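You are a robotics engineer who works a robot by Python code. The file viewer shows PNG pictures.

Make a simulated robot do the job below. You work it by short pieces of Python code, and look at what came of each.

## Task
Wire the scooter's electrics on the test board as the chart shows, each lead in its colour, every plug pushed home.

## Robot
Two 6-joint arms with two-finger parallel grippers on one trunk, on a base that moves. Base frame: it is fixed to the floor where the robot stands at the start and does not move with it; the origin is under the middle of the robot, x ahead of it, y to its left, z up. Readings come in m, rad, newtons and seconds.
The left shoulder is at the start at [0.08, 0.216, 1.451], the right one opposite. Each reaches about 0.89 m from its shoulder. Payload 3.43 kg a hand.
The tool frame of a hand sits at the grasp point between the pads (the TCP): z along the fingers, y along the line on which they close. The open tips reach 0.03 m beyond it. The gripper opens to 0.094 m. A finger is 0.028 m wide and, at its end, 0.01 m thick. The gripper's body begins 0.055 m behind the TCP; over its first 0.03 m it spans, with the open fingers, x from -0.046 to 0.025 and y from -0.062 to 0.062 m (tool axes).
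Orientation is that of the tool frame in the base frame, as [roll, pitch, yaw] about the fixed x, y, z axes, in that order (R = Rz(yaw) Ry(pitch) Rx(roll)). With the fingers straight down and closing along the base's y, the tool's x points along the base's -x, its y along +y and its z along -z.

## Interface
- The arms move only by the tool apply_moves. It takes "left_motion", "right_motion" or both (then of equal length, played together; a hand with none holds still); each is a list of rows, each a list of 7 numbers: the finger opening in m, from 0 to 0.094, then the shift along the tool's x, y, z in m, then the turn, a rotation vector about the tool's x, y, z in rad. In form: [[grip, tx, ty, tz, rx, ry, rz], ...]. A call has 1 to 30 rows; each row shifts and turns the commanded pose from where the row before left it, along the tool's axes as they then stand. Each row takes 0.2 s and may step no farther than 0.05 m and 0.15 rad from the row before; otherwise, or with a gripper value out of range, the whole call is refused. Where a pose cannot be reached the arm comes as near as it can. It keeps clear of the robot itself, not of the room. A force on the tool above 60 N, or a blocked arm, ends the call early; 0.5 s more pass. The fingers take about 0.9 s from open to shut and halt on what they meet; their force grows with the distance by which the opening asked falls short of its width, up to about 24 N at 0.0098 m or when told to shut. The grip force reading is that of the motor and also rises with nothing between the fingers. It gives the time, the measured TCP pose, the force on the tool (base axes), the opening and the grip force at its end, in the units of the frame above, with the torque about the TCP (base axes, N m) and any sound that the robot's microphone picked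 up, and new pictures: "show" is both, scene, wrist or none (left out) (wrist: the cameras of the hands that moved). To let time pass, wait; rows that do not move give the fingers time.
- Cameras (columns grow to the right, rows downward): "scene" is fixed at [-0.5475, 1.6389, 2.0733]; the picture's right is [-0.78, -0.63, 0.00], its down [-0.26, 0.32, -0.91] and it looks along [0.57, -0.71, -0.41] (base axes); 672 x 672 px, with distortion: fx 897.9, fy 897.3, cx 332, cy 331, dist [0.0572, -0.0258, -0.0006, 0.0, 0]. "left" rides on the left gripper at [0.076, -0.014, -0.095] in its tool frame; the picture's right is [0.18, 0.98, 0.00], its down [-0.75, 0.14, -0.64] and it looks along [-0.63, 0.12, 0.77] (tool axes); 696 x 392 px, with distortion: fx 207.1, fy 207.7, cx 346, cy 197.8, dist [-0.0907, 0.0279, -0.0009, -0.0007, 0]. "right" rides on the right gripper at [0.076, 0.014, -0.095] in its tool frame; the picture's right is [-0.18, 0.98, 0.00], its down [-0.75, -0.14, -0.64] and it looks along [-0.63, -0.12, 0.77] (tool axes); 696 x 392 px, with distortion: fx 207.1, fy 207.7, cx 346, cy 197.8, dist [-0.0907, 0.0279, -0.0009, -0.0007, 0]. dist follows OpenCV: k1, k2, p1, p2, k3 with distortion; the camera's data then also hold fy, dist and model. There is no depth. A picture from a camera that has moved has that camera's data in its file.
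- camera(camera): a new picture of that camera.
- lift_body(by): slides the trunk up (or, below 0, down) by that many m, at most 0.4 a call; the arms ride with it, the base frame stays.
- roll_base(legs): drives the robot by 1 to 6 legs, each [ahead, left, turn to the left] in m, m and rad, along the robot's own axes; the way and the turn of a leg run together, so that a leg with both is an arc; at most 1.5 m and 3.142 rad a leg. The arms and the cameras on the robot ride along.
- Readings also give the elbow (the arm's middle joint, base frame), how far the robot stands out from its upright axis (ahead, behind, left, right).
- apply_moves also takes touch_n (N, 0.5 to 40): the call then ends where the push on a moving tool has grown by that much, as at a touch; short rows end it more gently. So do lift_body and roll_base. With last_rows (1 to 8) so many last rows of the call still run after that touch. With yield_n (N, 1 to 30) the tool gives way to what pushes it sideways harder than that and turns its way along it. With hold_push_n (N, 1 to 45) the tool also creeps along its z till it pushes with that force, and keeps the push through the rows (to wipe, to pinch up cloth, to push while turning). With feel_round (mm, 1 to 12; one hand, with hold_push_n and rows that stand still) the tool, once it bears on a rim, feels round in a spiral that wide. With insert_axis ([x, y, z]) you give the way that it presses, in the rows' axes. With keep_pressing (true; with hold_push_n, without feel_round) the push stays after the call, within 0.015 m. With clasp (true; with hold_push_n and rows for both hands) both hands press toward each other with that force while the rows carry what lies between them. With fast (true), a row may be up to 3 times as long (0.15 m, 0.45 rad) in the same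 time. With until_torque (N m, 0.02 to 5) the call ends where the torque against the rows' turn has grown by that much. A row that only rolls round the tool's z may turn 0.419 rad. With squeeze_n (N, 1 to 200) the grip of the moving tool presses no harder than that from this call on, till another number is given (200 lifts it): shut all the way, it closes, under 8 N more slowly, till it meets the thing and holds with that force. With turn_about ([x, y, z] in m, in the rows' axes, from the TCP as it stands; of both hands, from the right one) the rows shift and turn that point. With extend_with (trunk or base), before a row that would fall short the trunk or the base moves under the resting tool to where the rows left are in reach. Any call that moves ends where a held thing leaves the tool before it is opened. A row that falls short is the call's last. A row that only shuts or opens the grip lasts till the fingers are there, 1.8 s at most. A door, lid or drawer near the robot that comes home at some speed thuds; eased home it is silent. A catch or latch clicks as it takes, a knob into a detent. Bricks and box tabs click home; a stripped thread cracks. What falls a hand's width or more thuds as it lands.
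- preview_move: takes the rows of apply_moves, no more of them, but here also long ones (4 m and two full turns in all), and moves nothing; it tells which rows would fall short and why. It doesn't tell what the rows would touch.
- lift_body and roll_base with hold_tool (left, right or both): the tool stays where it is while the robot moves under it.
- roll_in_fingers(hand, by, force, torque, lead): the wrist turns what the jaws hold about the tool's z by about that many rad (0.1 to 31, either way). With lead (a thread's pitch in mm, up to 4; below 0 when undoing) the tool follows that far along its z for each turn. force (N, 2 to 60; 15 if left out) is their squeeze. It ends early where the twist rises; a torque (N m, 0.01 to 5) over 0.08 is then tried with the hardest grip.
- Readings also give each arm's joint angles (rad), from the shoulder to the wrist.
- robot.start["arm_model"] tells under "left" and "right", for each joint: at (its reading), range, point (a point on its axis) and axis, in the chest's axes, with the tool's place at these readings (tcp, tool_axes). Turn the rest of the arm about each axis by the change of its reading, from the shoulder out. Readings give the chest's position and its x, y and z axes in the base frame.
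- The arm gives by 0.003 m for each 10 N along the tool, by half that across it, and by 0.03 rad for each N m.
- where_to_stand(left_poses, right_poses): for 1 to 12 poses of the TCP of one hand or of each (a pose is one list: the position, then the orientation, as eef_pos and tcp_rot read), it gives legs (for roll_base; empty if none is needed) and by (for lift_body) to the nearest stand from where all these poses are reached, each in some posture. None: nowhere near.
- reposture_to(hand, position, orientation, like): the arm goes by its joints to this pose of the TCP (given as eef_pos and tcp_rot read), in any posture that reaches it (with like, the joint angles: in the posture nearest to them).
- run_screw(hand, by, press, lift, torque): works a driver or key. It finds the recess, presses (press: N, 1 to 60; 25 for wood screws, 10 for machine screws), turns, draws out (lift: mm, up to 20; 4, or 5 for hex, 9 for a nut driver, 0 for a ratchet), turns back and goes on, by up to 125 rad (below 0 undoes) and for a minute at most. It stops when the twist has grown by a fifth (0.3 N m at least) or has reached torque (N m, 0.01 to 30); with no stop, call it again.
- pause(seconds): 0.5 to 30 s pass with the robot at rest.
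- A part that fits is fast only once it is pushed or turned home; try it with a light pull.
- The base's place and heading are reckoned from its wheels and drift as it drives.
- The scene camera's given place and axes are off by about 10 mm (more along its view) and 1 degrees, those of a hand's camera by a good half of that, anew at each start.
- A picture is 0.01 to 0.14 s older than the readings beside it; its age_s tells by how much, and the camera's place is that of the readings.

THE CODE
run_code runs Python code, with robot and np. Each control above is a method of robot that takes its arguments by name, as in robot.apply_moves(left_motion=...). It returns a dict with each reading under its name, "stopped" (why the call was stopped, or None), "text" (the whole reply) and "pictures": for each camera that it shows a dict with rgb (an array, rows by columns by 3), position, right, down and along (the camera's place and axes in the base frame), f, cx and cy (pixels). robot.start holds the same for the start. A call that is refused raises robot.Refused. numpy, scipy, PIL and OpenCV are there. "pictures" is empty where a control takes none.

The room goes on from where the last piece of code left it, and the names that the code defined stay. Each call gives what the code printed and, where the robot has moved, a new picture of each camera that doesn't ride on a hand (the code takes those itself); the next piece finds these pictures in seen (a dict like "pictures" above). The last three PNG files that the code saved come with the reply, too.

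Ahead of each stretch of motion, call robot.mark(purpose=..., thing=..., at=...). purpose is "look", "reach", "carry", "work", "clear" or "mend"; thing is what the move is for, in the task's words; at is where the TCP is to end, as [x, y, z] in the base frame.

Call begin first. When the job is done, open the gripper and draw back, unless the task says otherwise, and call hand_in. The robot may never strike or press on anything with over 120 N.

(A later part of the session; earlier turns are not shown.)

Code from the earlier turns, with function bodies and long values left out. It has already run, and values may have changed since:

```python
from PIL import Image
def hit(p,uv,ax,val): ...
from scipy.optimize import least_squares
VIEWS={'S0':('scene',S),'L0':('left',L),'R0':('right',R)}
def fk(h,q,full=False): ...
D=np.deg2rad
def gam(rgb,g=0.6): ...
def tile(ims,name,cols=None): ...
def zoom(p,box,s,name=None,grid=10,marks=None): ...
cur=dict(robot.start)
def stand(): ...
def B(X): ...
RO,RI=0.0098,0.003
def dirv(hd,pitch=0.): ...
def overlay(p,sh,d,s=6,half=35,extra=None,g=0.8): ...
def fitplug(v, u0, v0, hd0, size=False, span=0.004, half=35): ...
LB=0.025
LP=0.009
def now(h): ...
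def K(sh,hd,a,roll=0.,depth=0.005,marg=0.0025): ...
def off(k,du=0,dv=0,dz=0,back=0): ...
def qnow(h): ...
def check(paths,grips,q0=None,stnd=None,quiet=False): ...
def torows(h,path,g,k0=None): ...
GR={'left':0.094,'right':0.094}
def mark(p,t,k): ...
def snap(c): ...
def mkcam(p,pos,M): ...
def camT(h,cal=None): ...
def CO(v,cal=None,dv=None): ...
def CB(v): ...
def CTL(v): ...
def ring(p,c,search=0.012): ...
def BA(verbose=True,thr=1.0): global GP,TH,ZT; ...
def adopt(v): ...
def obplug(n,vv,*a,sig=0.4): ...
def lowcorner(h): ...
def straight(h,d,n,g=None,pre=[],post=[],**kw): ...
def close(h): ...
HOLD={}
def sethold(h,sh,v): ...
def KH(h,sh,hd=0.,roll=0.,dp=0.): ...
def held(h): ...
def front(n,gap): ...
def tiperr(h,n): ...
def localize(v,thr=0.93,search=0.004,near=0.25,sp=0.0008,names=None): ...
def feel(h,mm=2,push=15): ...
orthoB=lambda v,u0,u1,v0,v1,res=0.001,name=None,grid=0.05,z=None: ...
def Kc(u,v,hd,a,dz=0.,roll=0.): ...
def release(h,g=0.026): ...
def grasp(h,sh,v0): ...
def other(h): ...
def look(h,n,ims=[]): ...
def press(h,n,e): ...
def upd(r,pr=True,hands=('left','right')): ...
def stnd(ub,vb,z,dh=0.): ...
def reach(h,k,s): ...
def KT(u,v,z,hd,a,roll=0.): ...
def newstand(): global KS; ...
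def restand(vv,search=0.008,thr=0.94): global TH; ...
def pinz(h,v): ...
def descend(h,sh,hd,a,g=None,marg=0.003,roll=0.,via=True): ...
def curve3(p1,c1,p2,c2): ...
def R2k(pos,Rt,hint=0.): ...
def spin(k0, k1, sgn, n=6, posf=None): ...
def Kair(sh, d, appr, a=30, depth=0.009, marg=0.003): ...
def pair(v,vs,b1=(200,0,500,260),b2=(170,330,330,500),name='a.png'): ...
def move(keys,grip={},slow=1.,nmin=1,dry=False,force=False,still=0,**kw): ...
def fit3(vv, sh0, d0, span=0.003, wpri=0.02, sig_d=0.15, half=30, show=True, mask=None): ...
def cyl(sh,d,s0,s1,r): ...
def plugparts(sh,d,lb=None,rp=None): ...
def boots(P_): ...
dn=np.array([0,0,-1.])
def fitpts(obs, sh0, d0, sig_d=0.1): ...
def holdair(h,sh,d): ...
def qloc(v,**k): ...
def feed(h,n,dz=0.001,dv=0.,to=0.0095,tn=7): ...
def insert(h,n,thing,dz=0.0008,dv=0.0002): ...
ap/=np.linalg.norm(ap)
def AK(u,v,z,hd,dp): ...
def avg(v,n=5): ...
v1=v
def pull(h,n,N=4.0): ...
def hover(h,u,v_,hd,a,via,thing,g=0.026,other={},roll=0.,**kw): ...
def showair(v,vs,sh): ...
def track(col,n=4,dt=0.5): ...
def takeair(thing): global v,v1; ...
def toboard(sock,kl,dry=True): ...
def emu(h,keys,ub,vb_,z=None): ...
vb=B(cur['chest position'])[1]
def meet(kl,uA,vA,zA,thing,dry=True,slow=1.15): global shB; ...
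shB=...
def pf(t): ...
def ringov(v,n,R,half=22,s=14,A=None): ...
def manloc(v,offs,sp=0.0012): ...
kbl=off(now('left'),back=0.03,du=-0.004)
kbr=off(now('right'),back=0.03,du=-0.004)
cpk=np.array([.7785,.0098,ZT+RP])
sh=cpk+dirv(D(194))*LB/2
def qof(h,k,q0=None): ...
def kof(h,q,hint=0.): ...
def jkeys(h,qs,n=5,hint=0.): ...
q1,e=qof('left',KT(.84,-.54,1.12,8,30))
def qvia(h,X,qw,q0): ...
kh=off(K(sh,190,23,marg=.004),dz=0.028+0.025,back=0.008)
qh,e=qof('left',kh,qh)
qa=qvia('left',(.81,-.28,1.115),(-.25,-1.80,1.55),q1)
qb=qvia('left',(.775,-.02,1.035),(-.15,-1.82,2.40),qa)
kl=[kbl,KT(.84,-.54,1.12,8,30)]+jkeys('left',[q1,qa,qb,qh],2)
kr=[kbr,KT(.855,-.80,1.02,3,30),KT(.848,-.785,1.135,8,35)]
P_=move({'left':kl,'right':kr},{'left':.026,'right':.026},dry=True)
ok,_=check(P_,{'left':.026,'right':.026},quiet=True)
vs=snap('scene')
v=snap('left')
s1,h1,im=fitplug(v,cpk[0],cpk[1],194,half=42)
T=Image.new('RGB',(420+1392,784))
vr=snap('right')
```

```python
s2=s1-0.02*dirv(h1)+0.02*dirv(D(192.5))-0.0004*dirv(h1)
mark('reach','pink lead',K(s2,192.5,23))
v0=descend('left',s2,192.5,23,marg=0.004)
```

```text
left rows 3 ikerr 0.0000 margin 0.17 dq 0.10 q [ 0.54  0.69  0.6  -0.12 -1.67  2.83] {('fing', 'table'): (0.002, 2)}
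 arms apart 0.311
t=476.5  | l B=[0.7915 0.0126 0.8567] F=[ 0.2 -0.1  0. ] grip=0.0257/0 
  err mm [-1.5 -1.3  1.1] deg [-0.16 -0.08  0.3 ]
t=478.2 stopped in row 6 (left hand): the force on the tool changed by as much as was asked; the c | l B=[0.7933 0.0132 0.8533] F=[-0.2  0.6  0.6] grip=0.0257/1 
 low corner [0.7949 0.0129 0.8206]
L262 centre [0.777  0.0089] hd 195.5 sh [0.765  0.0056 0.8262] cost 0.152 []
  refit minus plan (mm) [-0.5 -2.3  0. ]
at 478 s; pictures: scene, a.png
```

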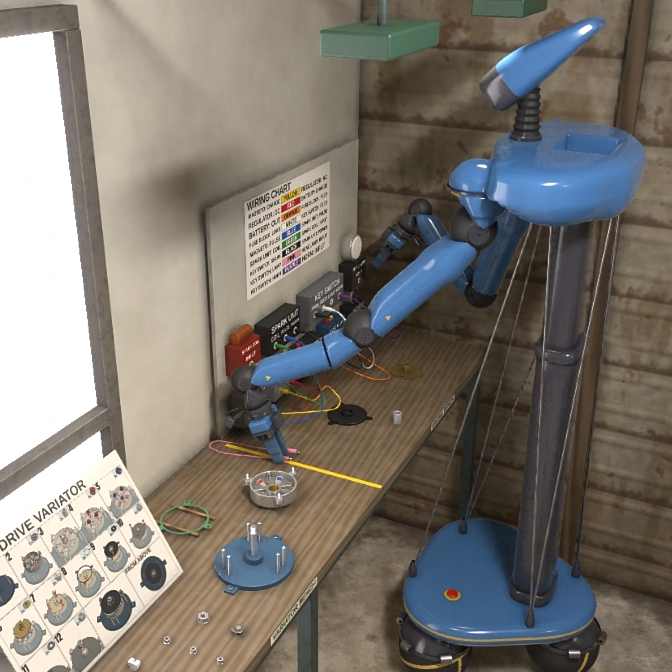

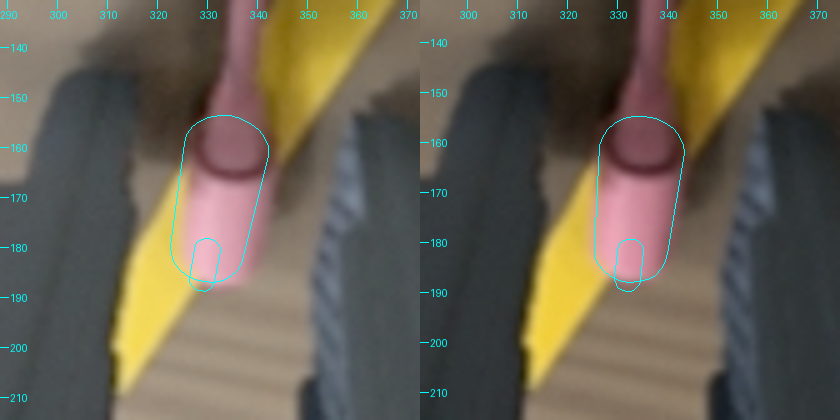

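```python
im=grasp('left',np.array([0.7653,0.0057,s1[2]]),v0);im.save('a.png')
q0=qnow('left');k0=now('left')
k1=off(k0,dz=.04,back=.005);q1,e=qof('left',k1)
qa=qvia('left',(.775,.05,1.02),(-.1,-1.80,2.1),q1);qb=qvia('left',(.765,.085,1.14),(.2,-1.70,.95),qa)
k4=AK(.80,.08,1.27,15,45);q4,e=qof('left',k4,qb);print(q4,e)
kl=[k1]+jkeys('left',[q1,qa,qb,q4],2,hint=k0[3])+[AK(.83,.05,1.40,0,57),AK(.885,-.06,1.50,-10,60),AK(.918,-.22,1.525,-12,60)]
for k in kl: print(k[:3].round(3),np.degrees(k[3:]).round(0))
def meet(kl,uA,vA,zA,thing,dry=True,slow=1.15,dp=46):
    global shB
    shB=np.array([uA-.042,vA-.003,zA-.47]);kg=Kair(shB,dn,ap,depth=.008,marg=.0025);kp=off(kg,back=0);kp[:3]-=ap*.075
    k0=now('right');kr=spin(k0,kp,+1,5,lambda t:k0[:3]+(kp[:3]-k0[:3])*t+np.array([-.015,0,.025])*np.sin(np.pi*t))
    kl=kl+[AK(uA,vA,zA,0,dp)]
    if dry:
        move({'left':kl,'right':kr+[kg]},{'right':0.04},dry=True,slow=slow);return
    mark('carry',thing,kl[-1]);move({'left':kl,'right':kr},{'right':0.04},slow=slow)
meet(kl,.91,vb,1.525,'pink lead',dp=54,slow=1.05)
```

```text
t=478.9  | l B=[0.7936 0.0134 0.8533] F=[-0.1  0.7  0.7] grip=0.0106/24 
shoulder in tool [-0.0167  0.0007  0.0368] tilt [22.9206  0.1294]
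 front corner behind shoulder by 0.0056
[ 0.9893  0.2823  2.3367  0.6629 -1.5507 -0.3378] 3.7706199033582092e-06
[0.796 0.013 0.898] [192.  23.   0.]
[0.801 0.042 0.944] [176.   6.  -4.]
[0.775 0.05  1.02 ] [160.  -5. -17.]
[0.775 0.071 1.077] [128.  -1. -29.]
[0.765 0.085 1.14 ] [ 89.  20. -37.]
[0.769 0.082 1.202] [ 43.  49. -28.]
[0.761 0.07  1.268] [15. 68.  0.]
[0.791 0.05  1.39 ] [ 0. 80.  0.]
[ 0.847 -0.053  1.488] [-10.  83.   0.]
[ 0.88  -0.212  1.513] [-12.  83.   0.]
left rows 49 ikerr 0.0000 margin 0.11 dq 0.19 q [-0.67  0.95  2.21 -0.67 -1.81 -0.01] {}
right rows 49 ikerr 0.0000 margin 0.18 dq 0.07 q [-0.16  0.04  2.03  0.66 -1.24  2.47] {}
 arms apart 0.102
at 479 s; pictures: scene, a.png
```

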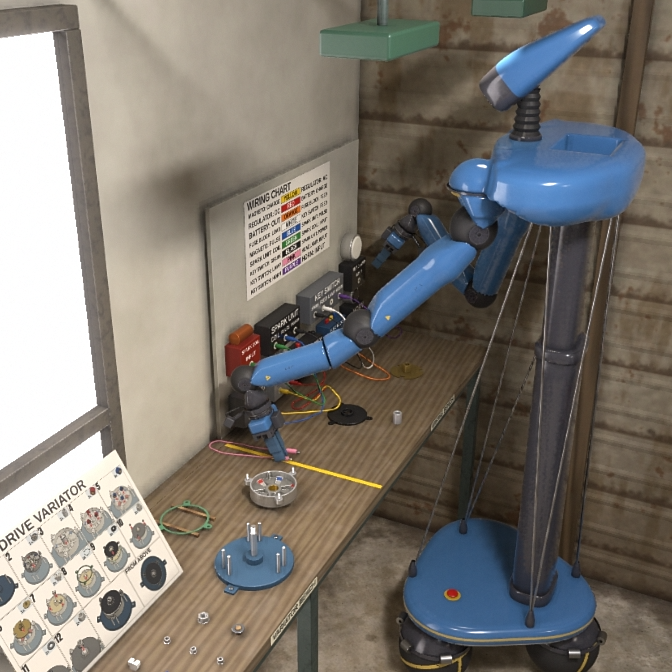

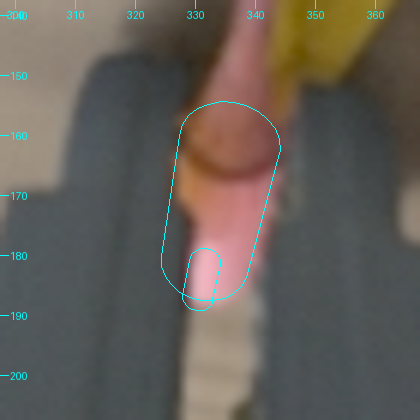

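```python
mark('carry','pink lead',kl[-3])
r=move({'left':kl[:-2]},slow=1.03)
vs=snap('scene');zoom(gam(VIEWS[vs][1]['rgb'],.8),(190,220,400,520),4,'a.png',grid=20)
```

```text
left rows 33 ikerr 0.0000 margin 0.12 dq 0.19 q [ 1.01  0.55  2.26  0.98 -1.57 -0.27] {}
 arms apart 0.311
t=482.7  | l B=[0.7648 0.0849 1.1302] F=[-0.  -0.1 -0.3] grip=0.0106/24 
t=486.4  | l B=[0.7893 0.0509 1.3915] F=[-0.6  0.7 -0.1] grip=0.0106/24 
  err mm [-1.5  0.9  1.5] deg [ 0.37  0.3  -0.18]
at 487 s; pictures: scene, a.png
```

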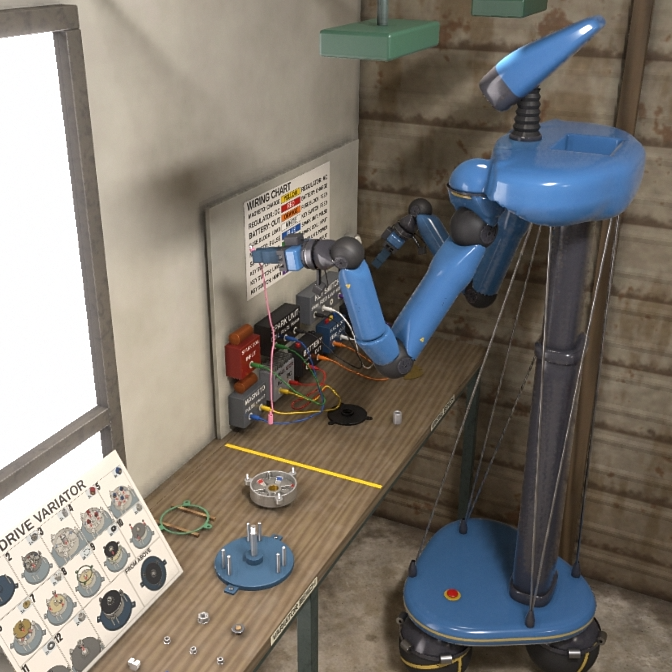

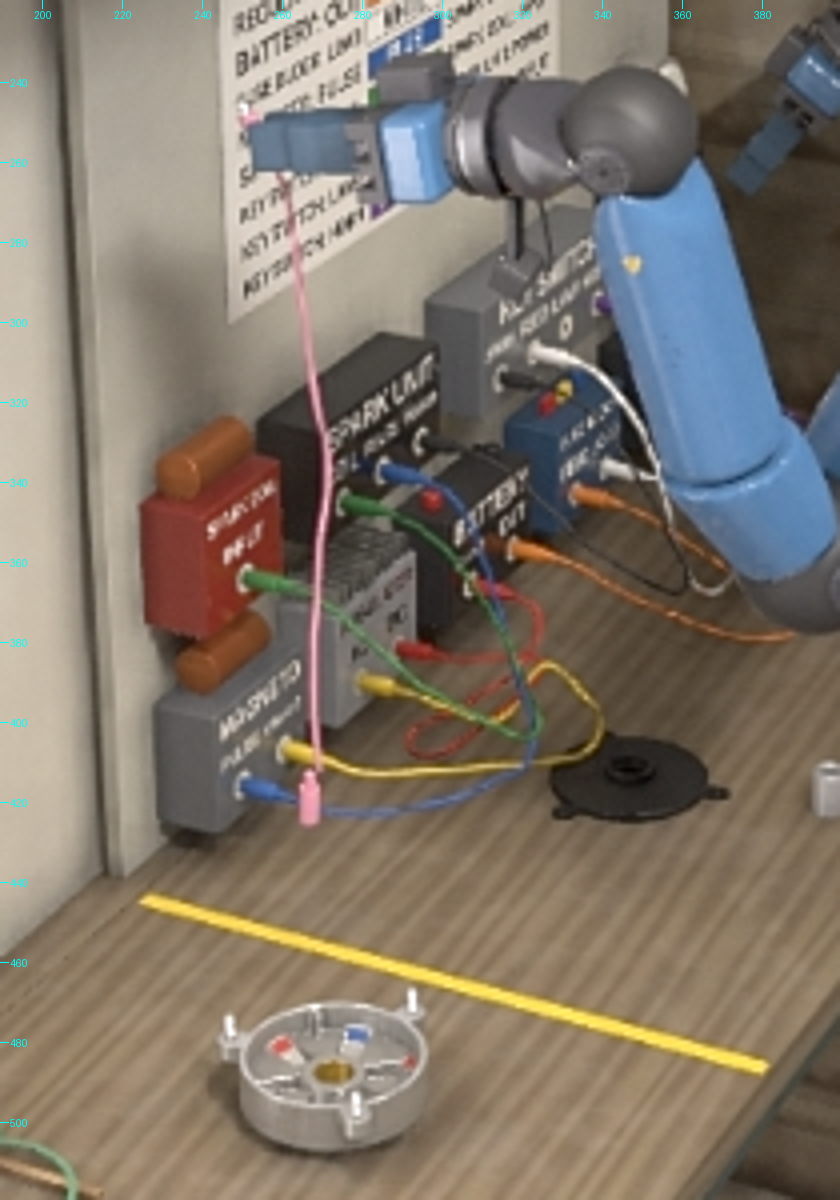

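```python
meet([AK(.875,-.02,1.505,-8,60),AK(.918,-.22,1.528,-12,60)],.91,vb,1.528,'pink lead',dry=False,dp=54,slow=1.05)
upd(robot.pause(seconds=6))
v=snap('right');vs=snap('scene');qloc(v);showair(v,vs,shB)
```

```text
left rows 23 ikerr 0.0000 margin 0.10 dq 0.14 q [-0.67  0.96  2.21 -0.67 -1.82 -0.01] {}
right rows 23 ikerr 0.0000 margin 0.18 dq 0.15 q [ 0.01 -0.09  2.19  0.77 -1.36  2.37] {}
 arms apart 0.107
t=492.2  | l B=[ 0.8707 -0.4697  1.5184] F=[ 0.  -0.4  0.2] grip=0.0106/24 | r B=[ 0.8052 -0.5487  1.0871] F=[ 0.8 -0.1  0.1] grip=0.0404/0 
  err mm [ 0.3 -2.  -1.7] deg [-0.23  0.03  0.19]
  err mm [-0.5 -0.2 -0.1] deg [0.08 0.13 0.19]
t=498.2  | l B=[ 0.8707 -0.4697  1.5184] F=[ 0.8  0.2 -0.7] grip=0.0106/24 | r B=[ 0.8053 -0.5489  1.0868] F=[-0.6 -0.3  0. ] grip=0.0404/0 
[337.1192  84.2753] [332.448  300.5245]
at 498 s; pictures: scene, a.png
```

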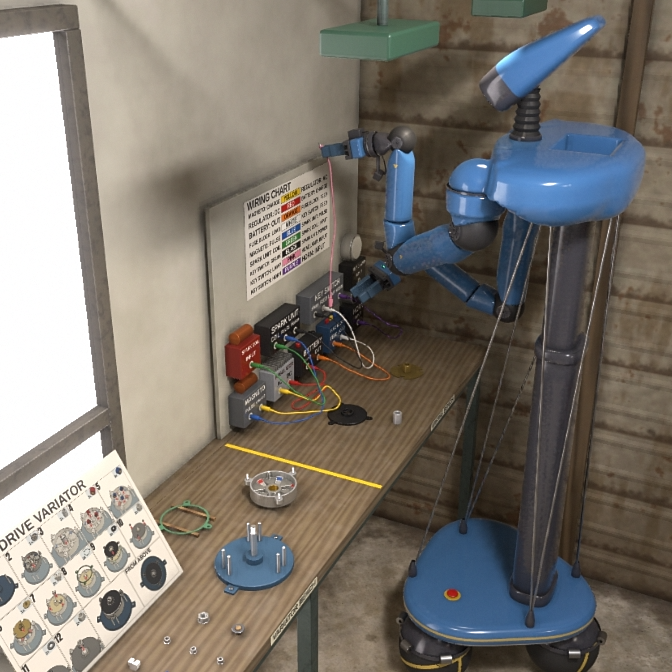

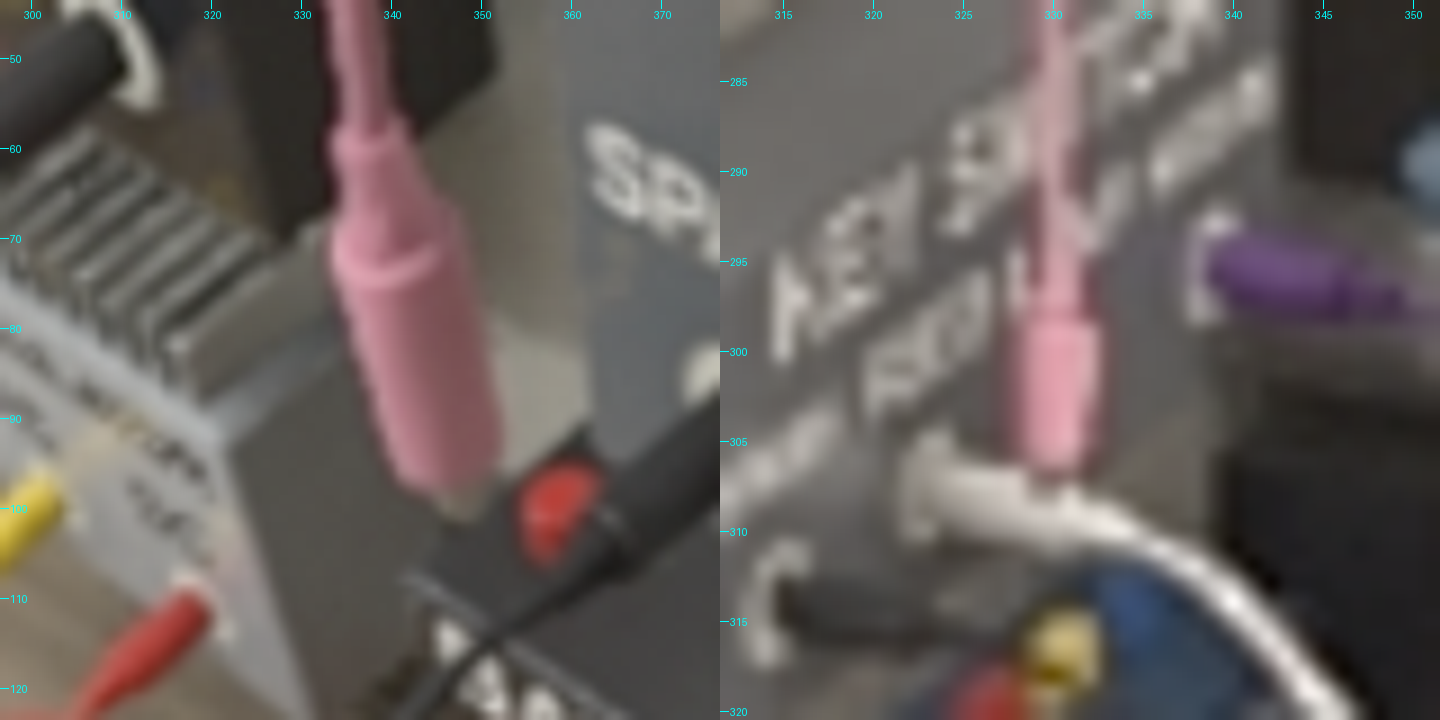

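```python
o1=[(v,-LB,(340.4,70.3),.5),(v,0,(346.3,93.5),.5),(v,LP,(348,99.7),1)]
o2=[(vs,-LB,(330.3,298),.6),(vs,0,(330,306.2),.6)]
shB,dB=fitpts(o1+o2,shB,dn)
takeair('pink lead')
```

```text
sh [ 0.8764 -0.4691  1.0526] d [ 0.047 -0.003 -0.999] res [ 0.   0.2 -0.2 -0.2 -0.   0.7 -0.5 -0.2 -0.7 -0.9  0.4 -0.2]
right rows 6 ikerr 0.0000 margin 0.40 dq 0.04 q [-0.16  0.04  2.    0.67 -1.19  2.42] {}
 arms apart 0.104
t=500.0  | r B=[ 0.8618 -0.4889  1.0818] F=[-0.3  0.2  0.7] grip=0.0324/0 
  err mm [ 2.1 -0.6  0.7] deg [-0.12 -0.25 -0.27]
[341.4098 157.2172] [347.4928 174.1935]
at 500 s; pictures: scene, a.png
```

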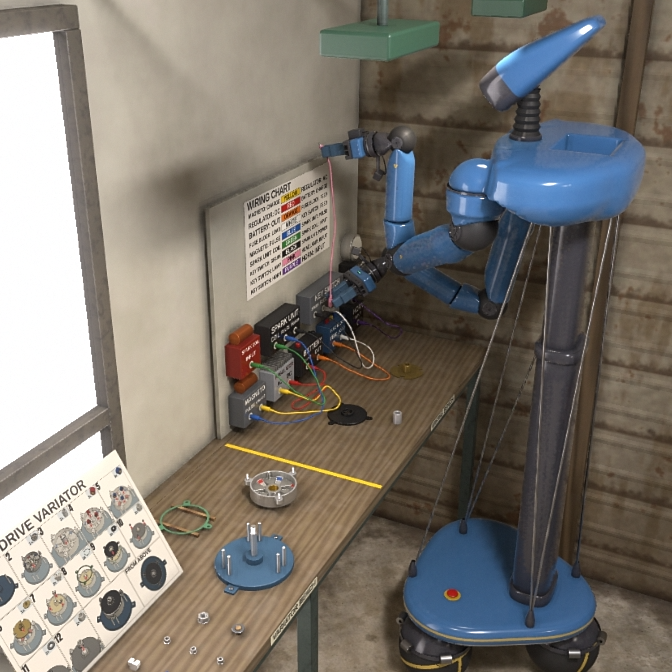

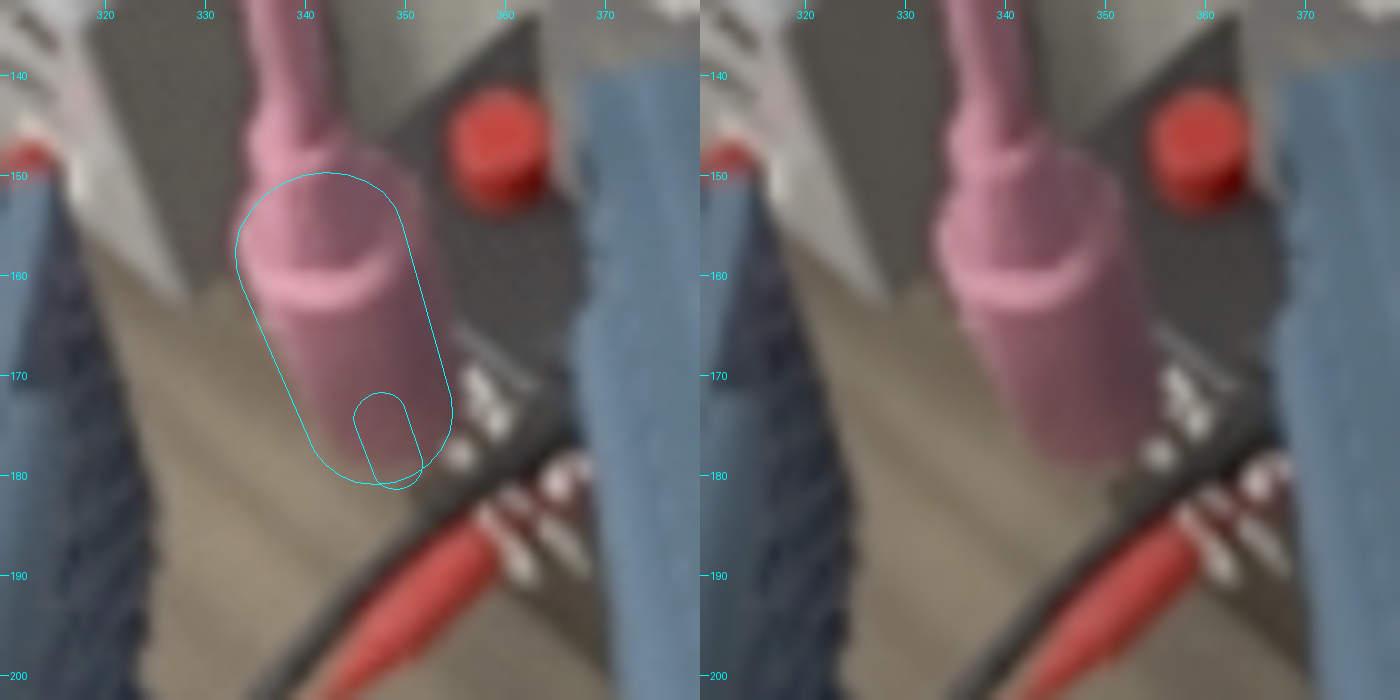

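```python
shB,dB=fitpts([(v1,-LB,(340.4,70.3),1),(v1,0,(346.3,93.5),1),(v,-LB,(342.4,155.5),.3),(v,0,(348.4,172.6),.3)]+o2,shB,dB)
holdair('right',shB,dB);close('right')
v=snap('right');overlay(CB(v),*held('right'),g=.7,half=35,s=10).save('a.png')
print('lamp face',hit(CB('R231'),(167,263),1,-.785),hit(CB(vs),(355.5,245),1,-.785))
k0=now('right');k1=KH('right',front('lamp_in',0.035)+np.array([0,.005,.015]));k2=KH('right',front('lamp_in',0.008))
def pf(t): return k0[:3]+(k1[:3]-k0[:3])*np.array([t,t**.9,t**2])+np.array([-.03,0,.035])*np.sin(np.pi*t)
kr=spin(k0,k1,-1,5,pf)+[k2]
k3=KH('left',front('ks_lamp',0.010))
kl=[AK(.895,-.49,1.36,0,38),AK(.88,-.52,1.2,0,18),AK(.882,-.565,1.07,0,4),k3]
P_=move({'left':kl,'right':kr},dry=True);boots(P_)
```

```text
sh [ 0.8779 -0.4683  1.052 ] d [ 0.048 -0.006 -0.999] res [ 0.8 -0.7  0.6 -0.9 -0.2  0.3 -0.3  0.4 -1.4  0.2 -1.6 -0.6  0.   0. ]
in tool [-0.0134  0.0001  0.038 ] [-0.8688  0.008   0.495 ] 29.671731662768075
t=500.8  | r B=[ 0.8603 -0.4878  1.0823] F=[-0.2 -0.2  0.2] grip=0.0109/23 
lamp face [ 0.936  -0.785   1.1307] [ 0.9367 -0.785   1.1359]
left rows 22 ikerr 0.0000 margin 0.06 dq 0.09 q [-0.68  0.52  1.5  -0.25 -1.7   0.61] {}
right rows 22 ikerr 0.0000 margin 0.21 dq 0.16 q [ 0.26  0.19  1.96  0.13 -1.65 -0.22] {}
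 arms apart 0.078
boots apart [0.4  0.37 0.35 0.32 0.3  0.27 0.25 0.23 0.22 0.21 0.2  0.19 0.18 0.18 0.18 0.18 0.18 0.18 0.19 0.2  0.21 0.21]
at 501 s; pictures: scene, a.png
```

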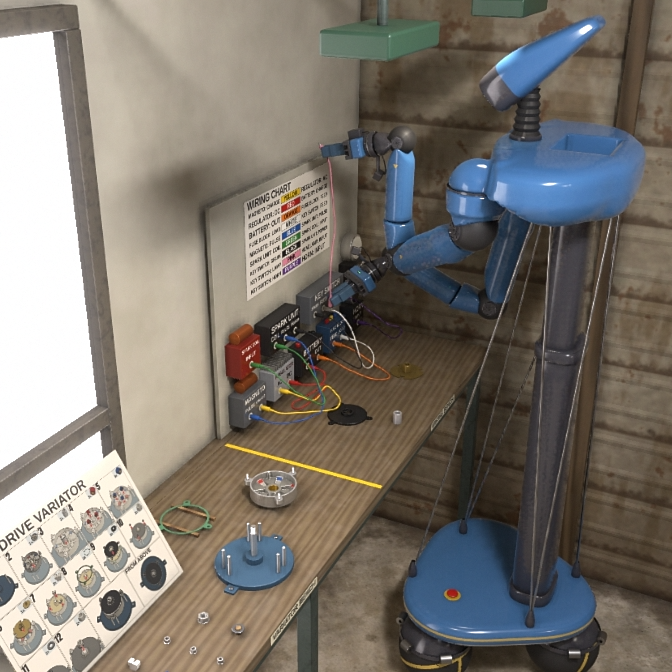

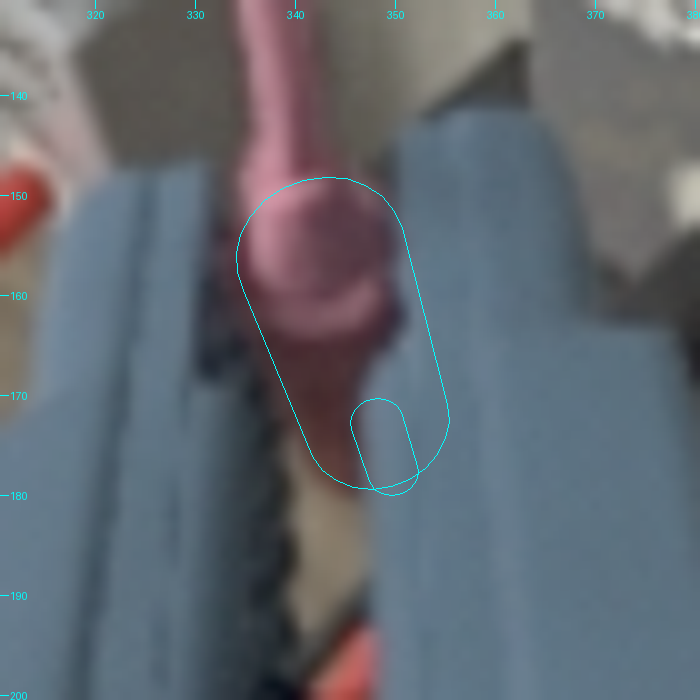

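```python
HOLD['right']=(HOLD['right'][0]-0.0004*np.array([.75,0,.64]),HOLD['right'][1])
k1=KH('right',front('lamp_in',0.035)+np.array([0,.005,.015]));k2=KH('right',front('lamp_in',0.008));kr=spin(k0,k1,-1,5,pf)+[k2]
kl=[AK(.897,-.49,1.36,0,43),AK(.885,-.52,1.2,0,24),AK(.885,-.565,1.07,0,7),k3]
mark('carry','pink lead',k2)
r=move({'left':kl,'right':kr},still=1)
v=look('right','lamp_in');A1=avg(v,6)
tile([ringov(v,n,RO,A=A1) for n in('lamp_in','horn_in','ks_horn')],'b.png')
```

```text
left rows 22 ikerr 0.0000 margin 0.19 dq 0.10 q [-0.68  0.52  1.5  -0.25 -1.7   0.61] {}
right rows 22 ikerr 0.0000 margin 0.21 dq 0.16 q [ 0.26  0.19  1.96  0.13 -1.65 -0.22] {}
 arms apart 0.078
t=505.8  | l B=[ 0.8725 -0.5762  1.0454] F=[-0.1 -0.4 -0.1] grip=0.0106/24 | r B=[ 0.876  -0.7862  1.0457] F=[ 0.3 -0.7 -0.7] grip=0.0109/24 
  err mm [-2.8  1.6 -0. ] deg [ 0.34 -0.29  0.03]
  err mm [-0.5 -1.5  1.8] deg [-0.2   0.06 -0.13]
R269 ks_lamp [-2.5  0.7] 0.97
  local [-1.3  0.7 -0. ] cost 1.3
  pin tip minus socket (mm) [-10.5  -0.7   1.5] dir [ 1.    -0.002  0.001]
at 507 s; pictures: scene, a.png, b.png
```

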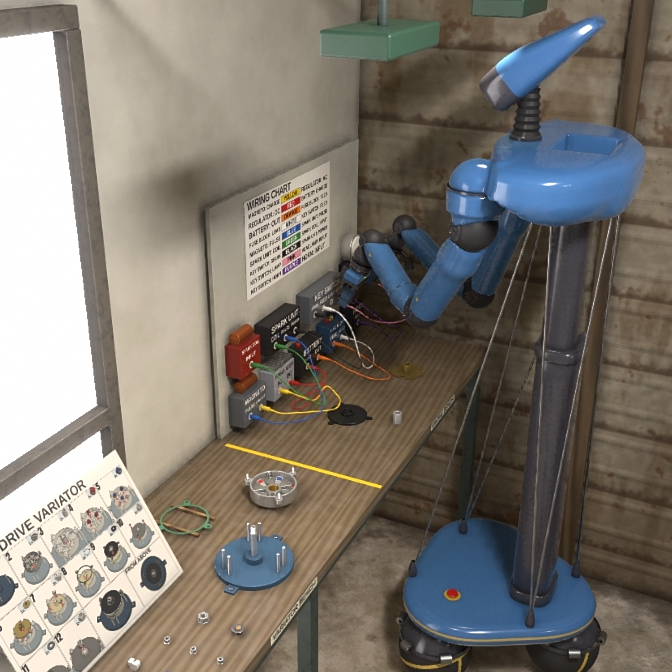

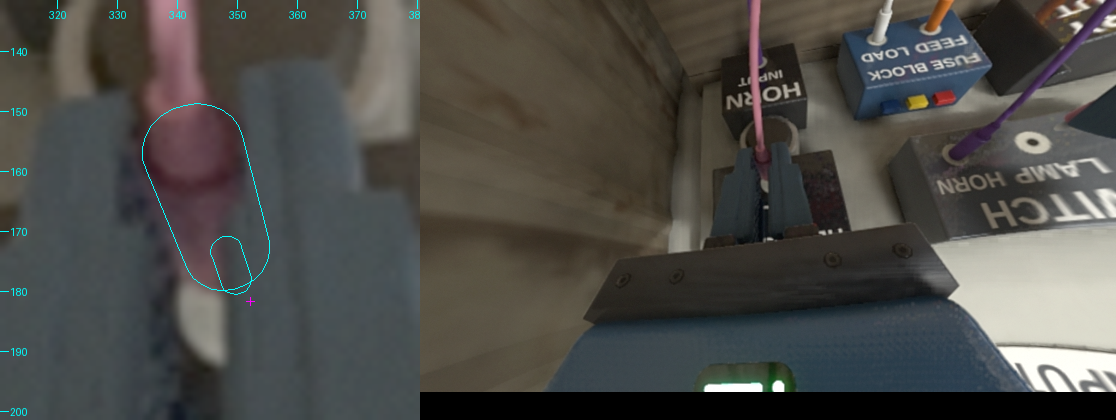

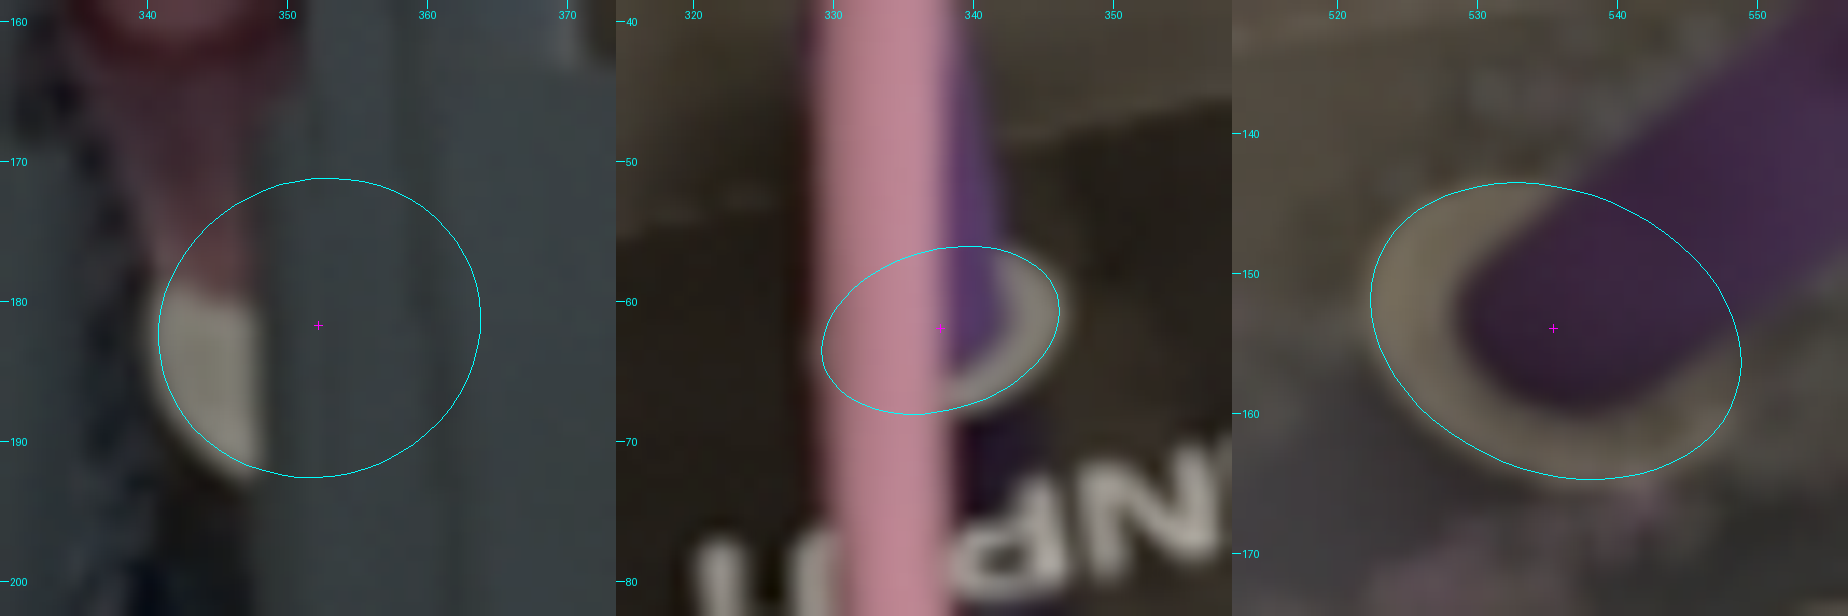

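```python
ok=insert2('right','lamp_in','pink lead',dz=0.0008,dv=-0.0001);print(ok)
```

```text
pin tip minus socket (mm) [-10.5  -0.7   1.5] dir [ 1.    -0.002  0.001]
t=509.8 stopped in row 11 (right hand): the force on the tool changed by as much as was asked; the | r B=[ 0.8904 -0.7841  1.0452] F=[-1.4  0.4 -0.3] grip=0.0101/24 
  pin tip minus socket (mm) [4.3 0.5 0. ] dir [ 1.   -0.   -0.01]
t=511.6  | r B=[ 0.8972 -0.7837  1.045 ] F=[-17.4   0.8  -1.1] grip=0.0101/24 ['heard: snap']
  pin tip minus socket (mm) [ 9.9  0.7 -0.4] dir [ 1.     0.001 -0.016]
  travel past the catch 5.7 mm
t=512.9  | r B=[ 0.8956 -0.7854  1.0426] F=[ 6.5 -1.5 -0.2] grip=0.0101/24 
  pin tip minus socket (mm) [ 9.3  0.2 -0.4] dir [ 1.    -0.002  0.009]
  mean pull [ 5.9 -0.6 -0.3]
  HOLDS
R273 ks_lamp [-0.1 -0.1] 0.97
  local [-0.   0.1  0.1] cost 0.0
  pin tip minus socket (mm) [ 9.2  0.2 -0.3] dir [ 1.    -0.002  0.009]
True
at 513 s; pictures: scene, a.png
```

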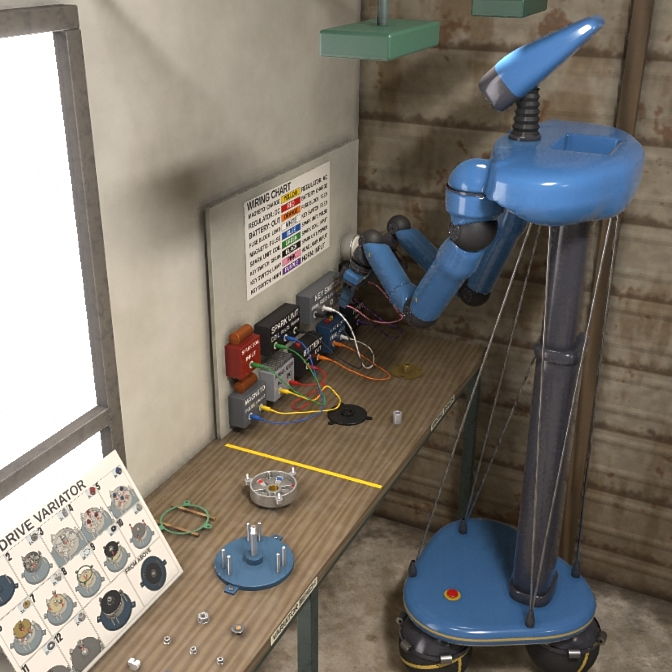

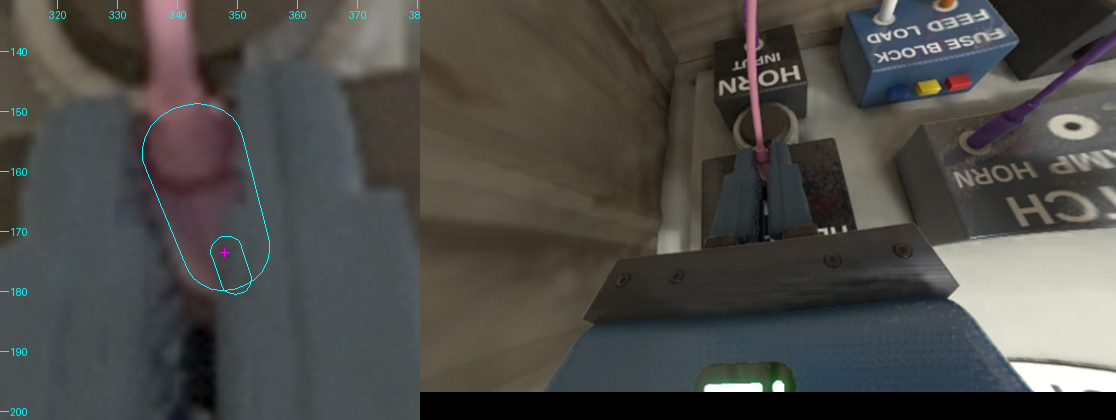

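```python
mark('clear','pink lead',now('right'));release('right',0.026)
v=look('left','ks_lamp');A1=avg(v,6)
tile([ringov(v,n,RO,A=A1) for n in('ks_lamp','ks_feed','ks_horn')],'b.png')
```

```text
t=514.8  | r B=[ 0.8953 -0.7851  1.0426] F=[-0.2  0.6  0.3] grip=0.0264/0 
L274 
  no rings
  pin tip minus socket (mm) [-11.    0.8  -2.1] dir [ 1.     0.006 -0.004]
at 515 s; pictures: scene, a.png, b.png
```

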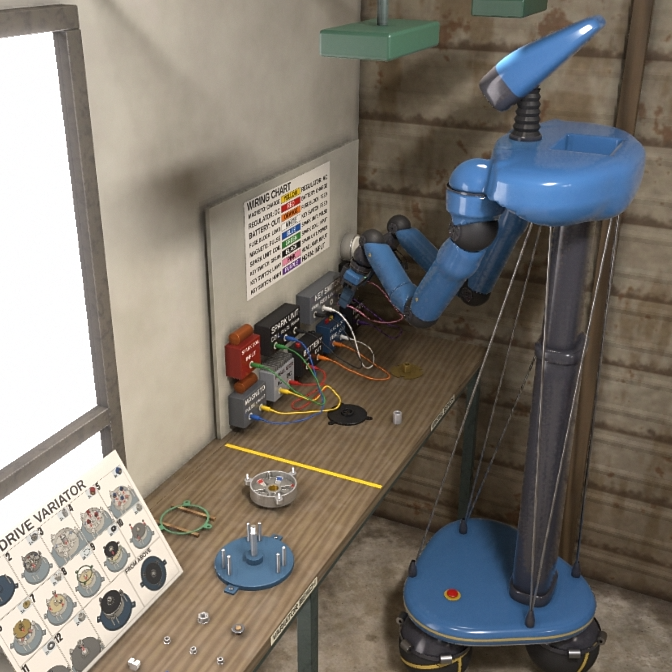

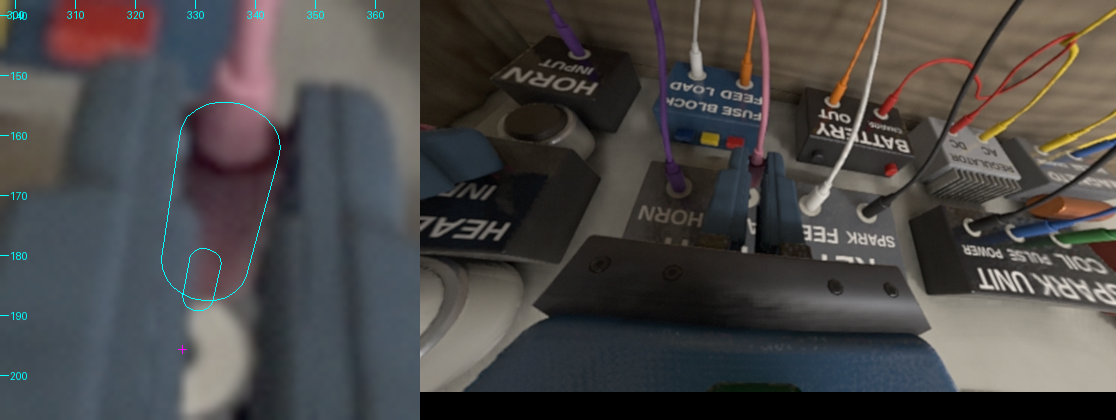

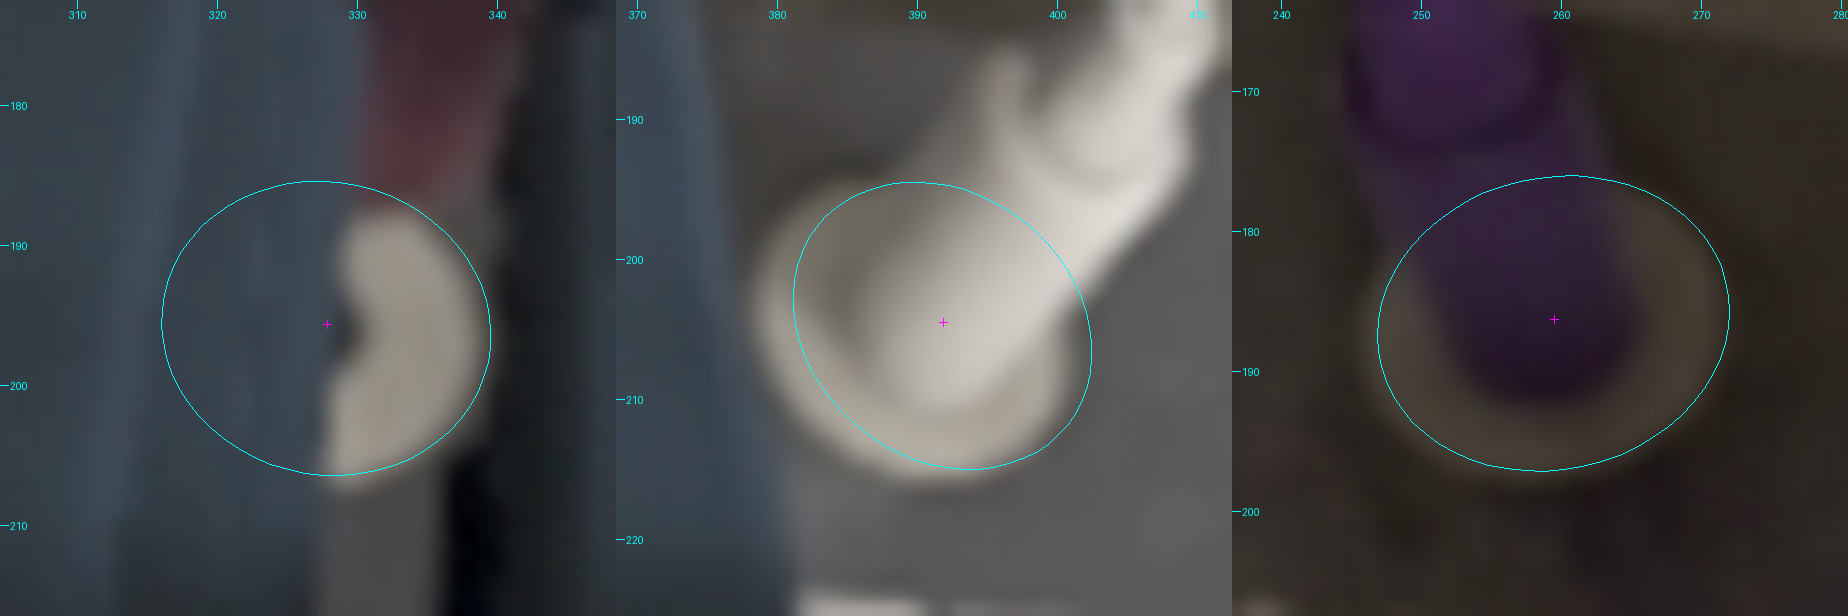

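```python
manloc(v,{'ks_lamp':(-.8,.7),'ks_feed':(-2.0,.5),'ks_horn':(-.6,.7)})
ok=insert2('left','ks_lamp','pink lead',dz=0.0004,dv=0.0);print(ok)
```

```text
local [-1.6  0.8  0.1] [-0.8 -0.2  1.1  0.1 -0.   0.  -1.4  0.4  0.1  0.   0.1  0.2]
  pin tip minus socket (mm) [-12.6   1.6  -2. ] dir [ 1.     0.006 -0.004]
t=517.5 stopped in row 11 (left hand): the force on the tool changed by as much as was asked; the  | l B=[ 0.8901 -0.5789  1.0475] F=[-2.2 -0.1 -0.4] grip=0.0107/24 
  pin tip minus socket (mm) [ 4.9 -1.   0.7] dir [ 1.     0.007 -0.014]
t=519.2  | l B=[ 0.896  -0.5787  1.0468] F=[-14.7  -0.9  -1.6] grip=0.0107/24 ['heard: snap']
  pin tip minus socket (mm) [11.2 -0.9  0.2] dir [ 1.     0.004 -0.019]
  travel past the catch 6.3 mm
t=520.4  | l B=[ 0.8955 -0.5787  1.0464] F=[ 3.6 -0.4 -1.2] grip=0.0106/24 
  pin tip minus socket (mm) [10.8 -0.9  0.8] dir [1.    0.008 0.   ]
  mean pull [ 3.4 -0.5 -1.6]
  HOLDS
L278 
  no rings
  pin tip minus socket (mm) [10.8 -0.9  0.8] dir [1.    0.008 0.   ]
True
at 520 s; pictures: scene, a.png
```

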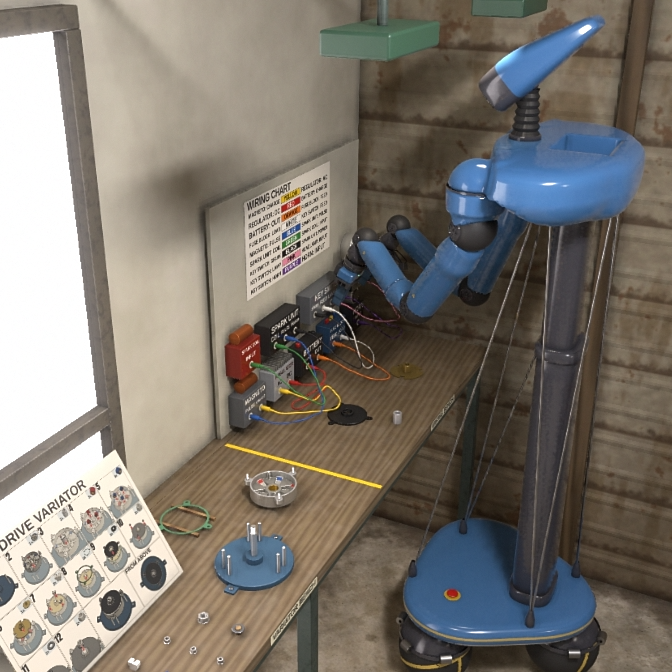

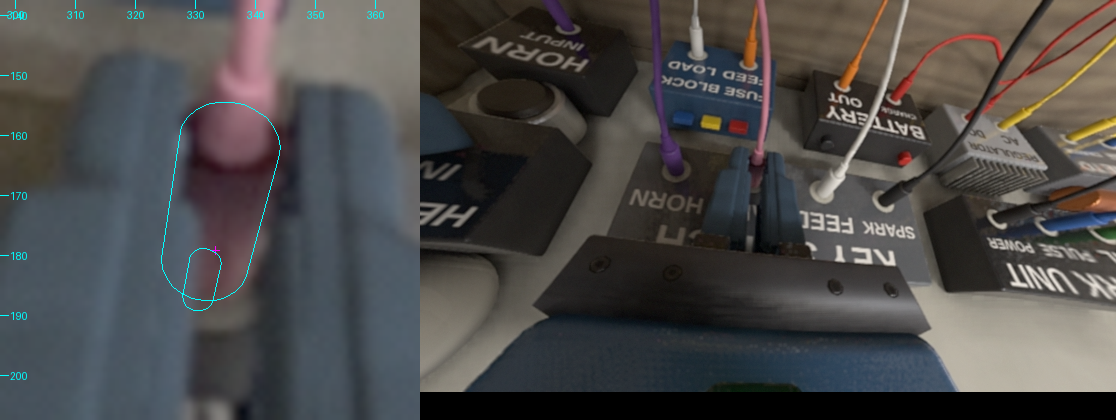

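```python
kbl=off(now('left'),back=0.03,du=-0.004);kbr=off(now('right'),back=0.03,du=-0.004)
kl=[kbl,KT(.835,-.50,1.13,0,33),KT(.81,-.38,1.17,0,42)];kr=[kbr,KT(.835,-.765,1.13,2,36),KT(.805,-.72,1.17,0,42)]
P_=move({'left':kl,'right':kr},{'left':.026,'right':.026},dry=True)
```

```text
left rows 9 ikerr 0.0000 margin 0.12 dq 0.18 q [-0.43  0.17  2.39 -0.3  -1.87  0.24] {('fing', 'upbox'): (0.0114, 0), ('body', 'upbox'): (0.0146, 0)}
right rows 9 ikerr 0.0000 margin 0.08 dq 0.09 q [ 0.13  0.11  2.49  0.09 -1.87 -0.07] {('fing', 'upbox'): (0.0073, 0)}
 arms apart 0.086
at 520 s; pictures: scene
```

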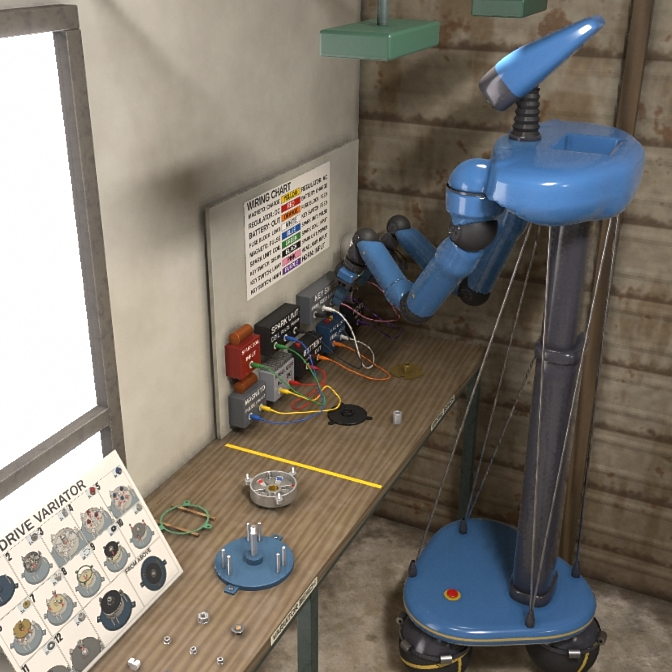

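```python
kl=[kbl,KT(.84,-.52,1.12,0,31),KT(.815,-.40,1.16,0,39)];kr=[kbr,KT(.84,-.77,1.12,2,35),KT(.812,-.725,1.16,0,39)]
mark('clear','pink lead',kl[-1]);release('left',0.026)
P_=move({'left':kl,'right':kr},{'left':.026,'right':.026},dry=True,slow=1.1)
rows={}
for h in P_:
    R_=torows(h,P_[h],.026)
    for row,k in zip(R_,P_[h]): row[0]=0.08 if k[2]>1.10 else 0.026
    rows[h+'_motion']=R_
r=upd(robot.apply_moves(**rows));GR['left']=GR['right']=0.08
vl=snap('left');vr=snap('right');vs=snap('scene')
rot=lambda A:np.ascontiguousarray(A[::-1,::-1])
zoom(rot(gam(avg(vl,6),.75)),(0,120,696,392),2,'a.png',grid=0);zoom(rot(gam(avg(vr,6),.7)),(0,120,696,392),2,'b.png',grid=0)
zoom(gam(avg(vs,8),.8),(205,230,445,450),6,'c.png',grid=0)
```

```text
t=521.7  | l B=[ 0.8946 -0.5781  1.0471] F=[0.  0.  0.3] grip=0.0264/0 
left rows 9 ikerr 0.0000 margin 0.11 dq 0.17 q [-0.47  0.21  2.32 -0.31 -1.89  0.28] {('fing', 'upbox'): (0.0117, 0), ('body', 'upbox'): (0.0149, 0)}
right rows 9 ikerr 0.0000 margin 0.12 dq 0.08 q [ 0.14  0.14  2.43  0.1  -1.89 -0.08] {('fing', 'upbox'): (0.0072, 0)}
 arms apart 0.086
t=524.0  | l B=[ 0.8129 -0.4002  1.1623] F=[-0.3 -1.1  0.4] grip=0.0798/0 | r B=[ 0.8097 -0.7234  1.1614] F=[ 0.4 -0.6 -0.7] grip=0.0800/0
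at 524 s; pictures: scene, a.png, b.png, c.png
```

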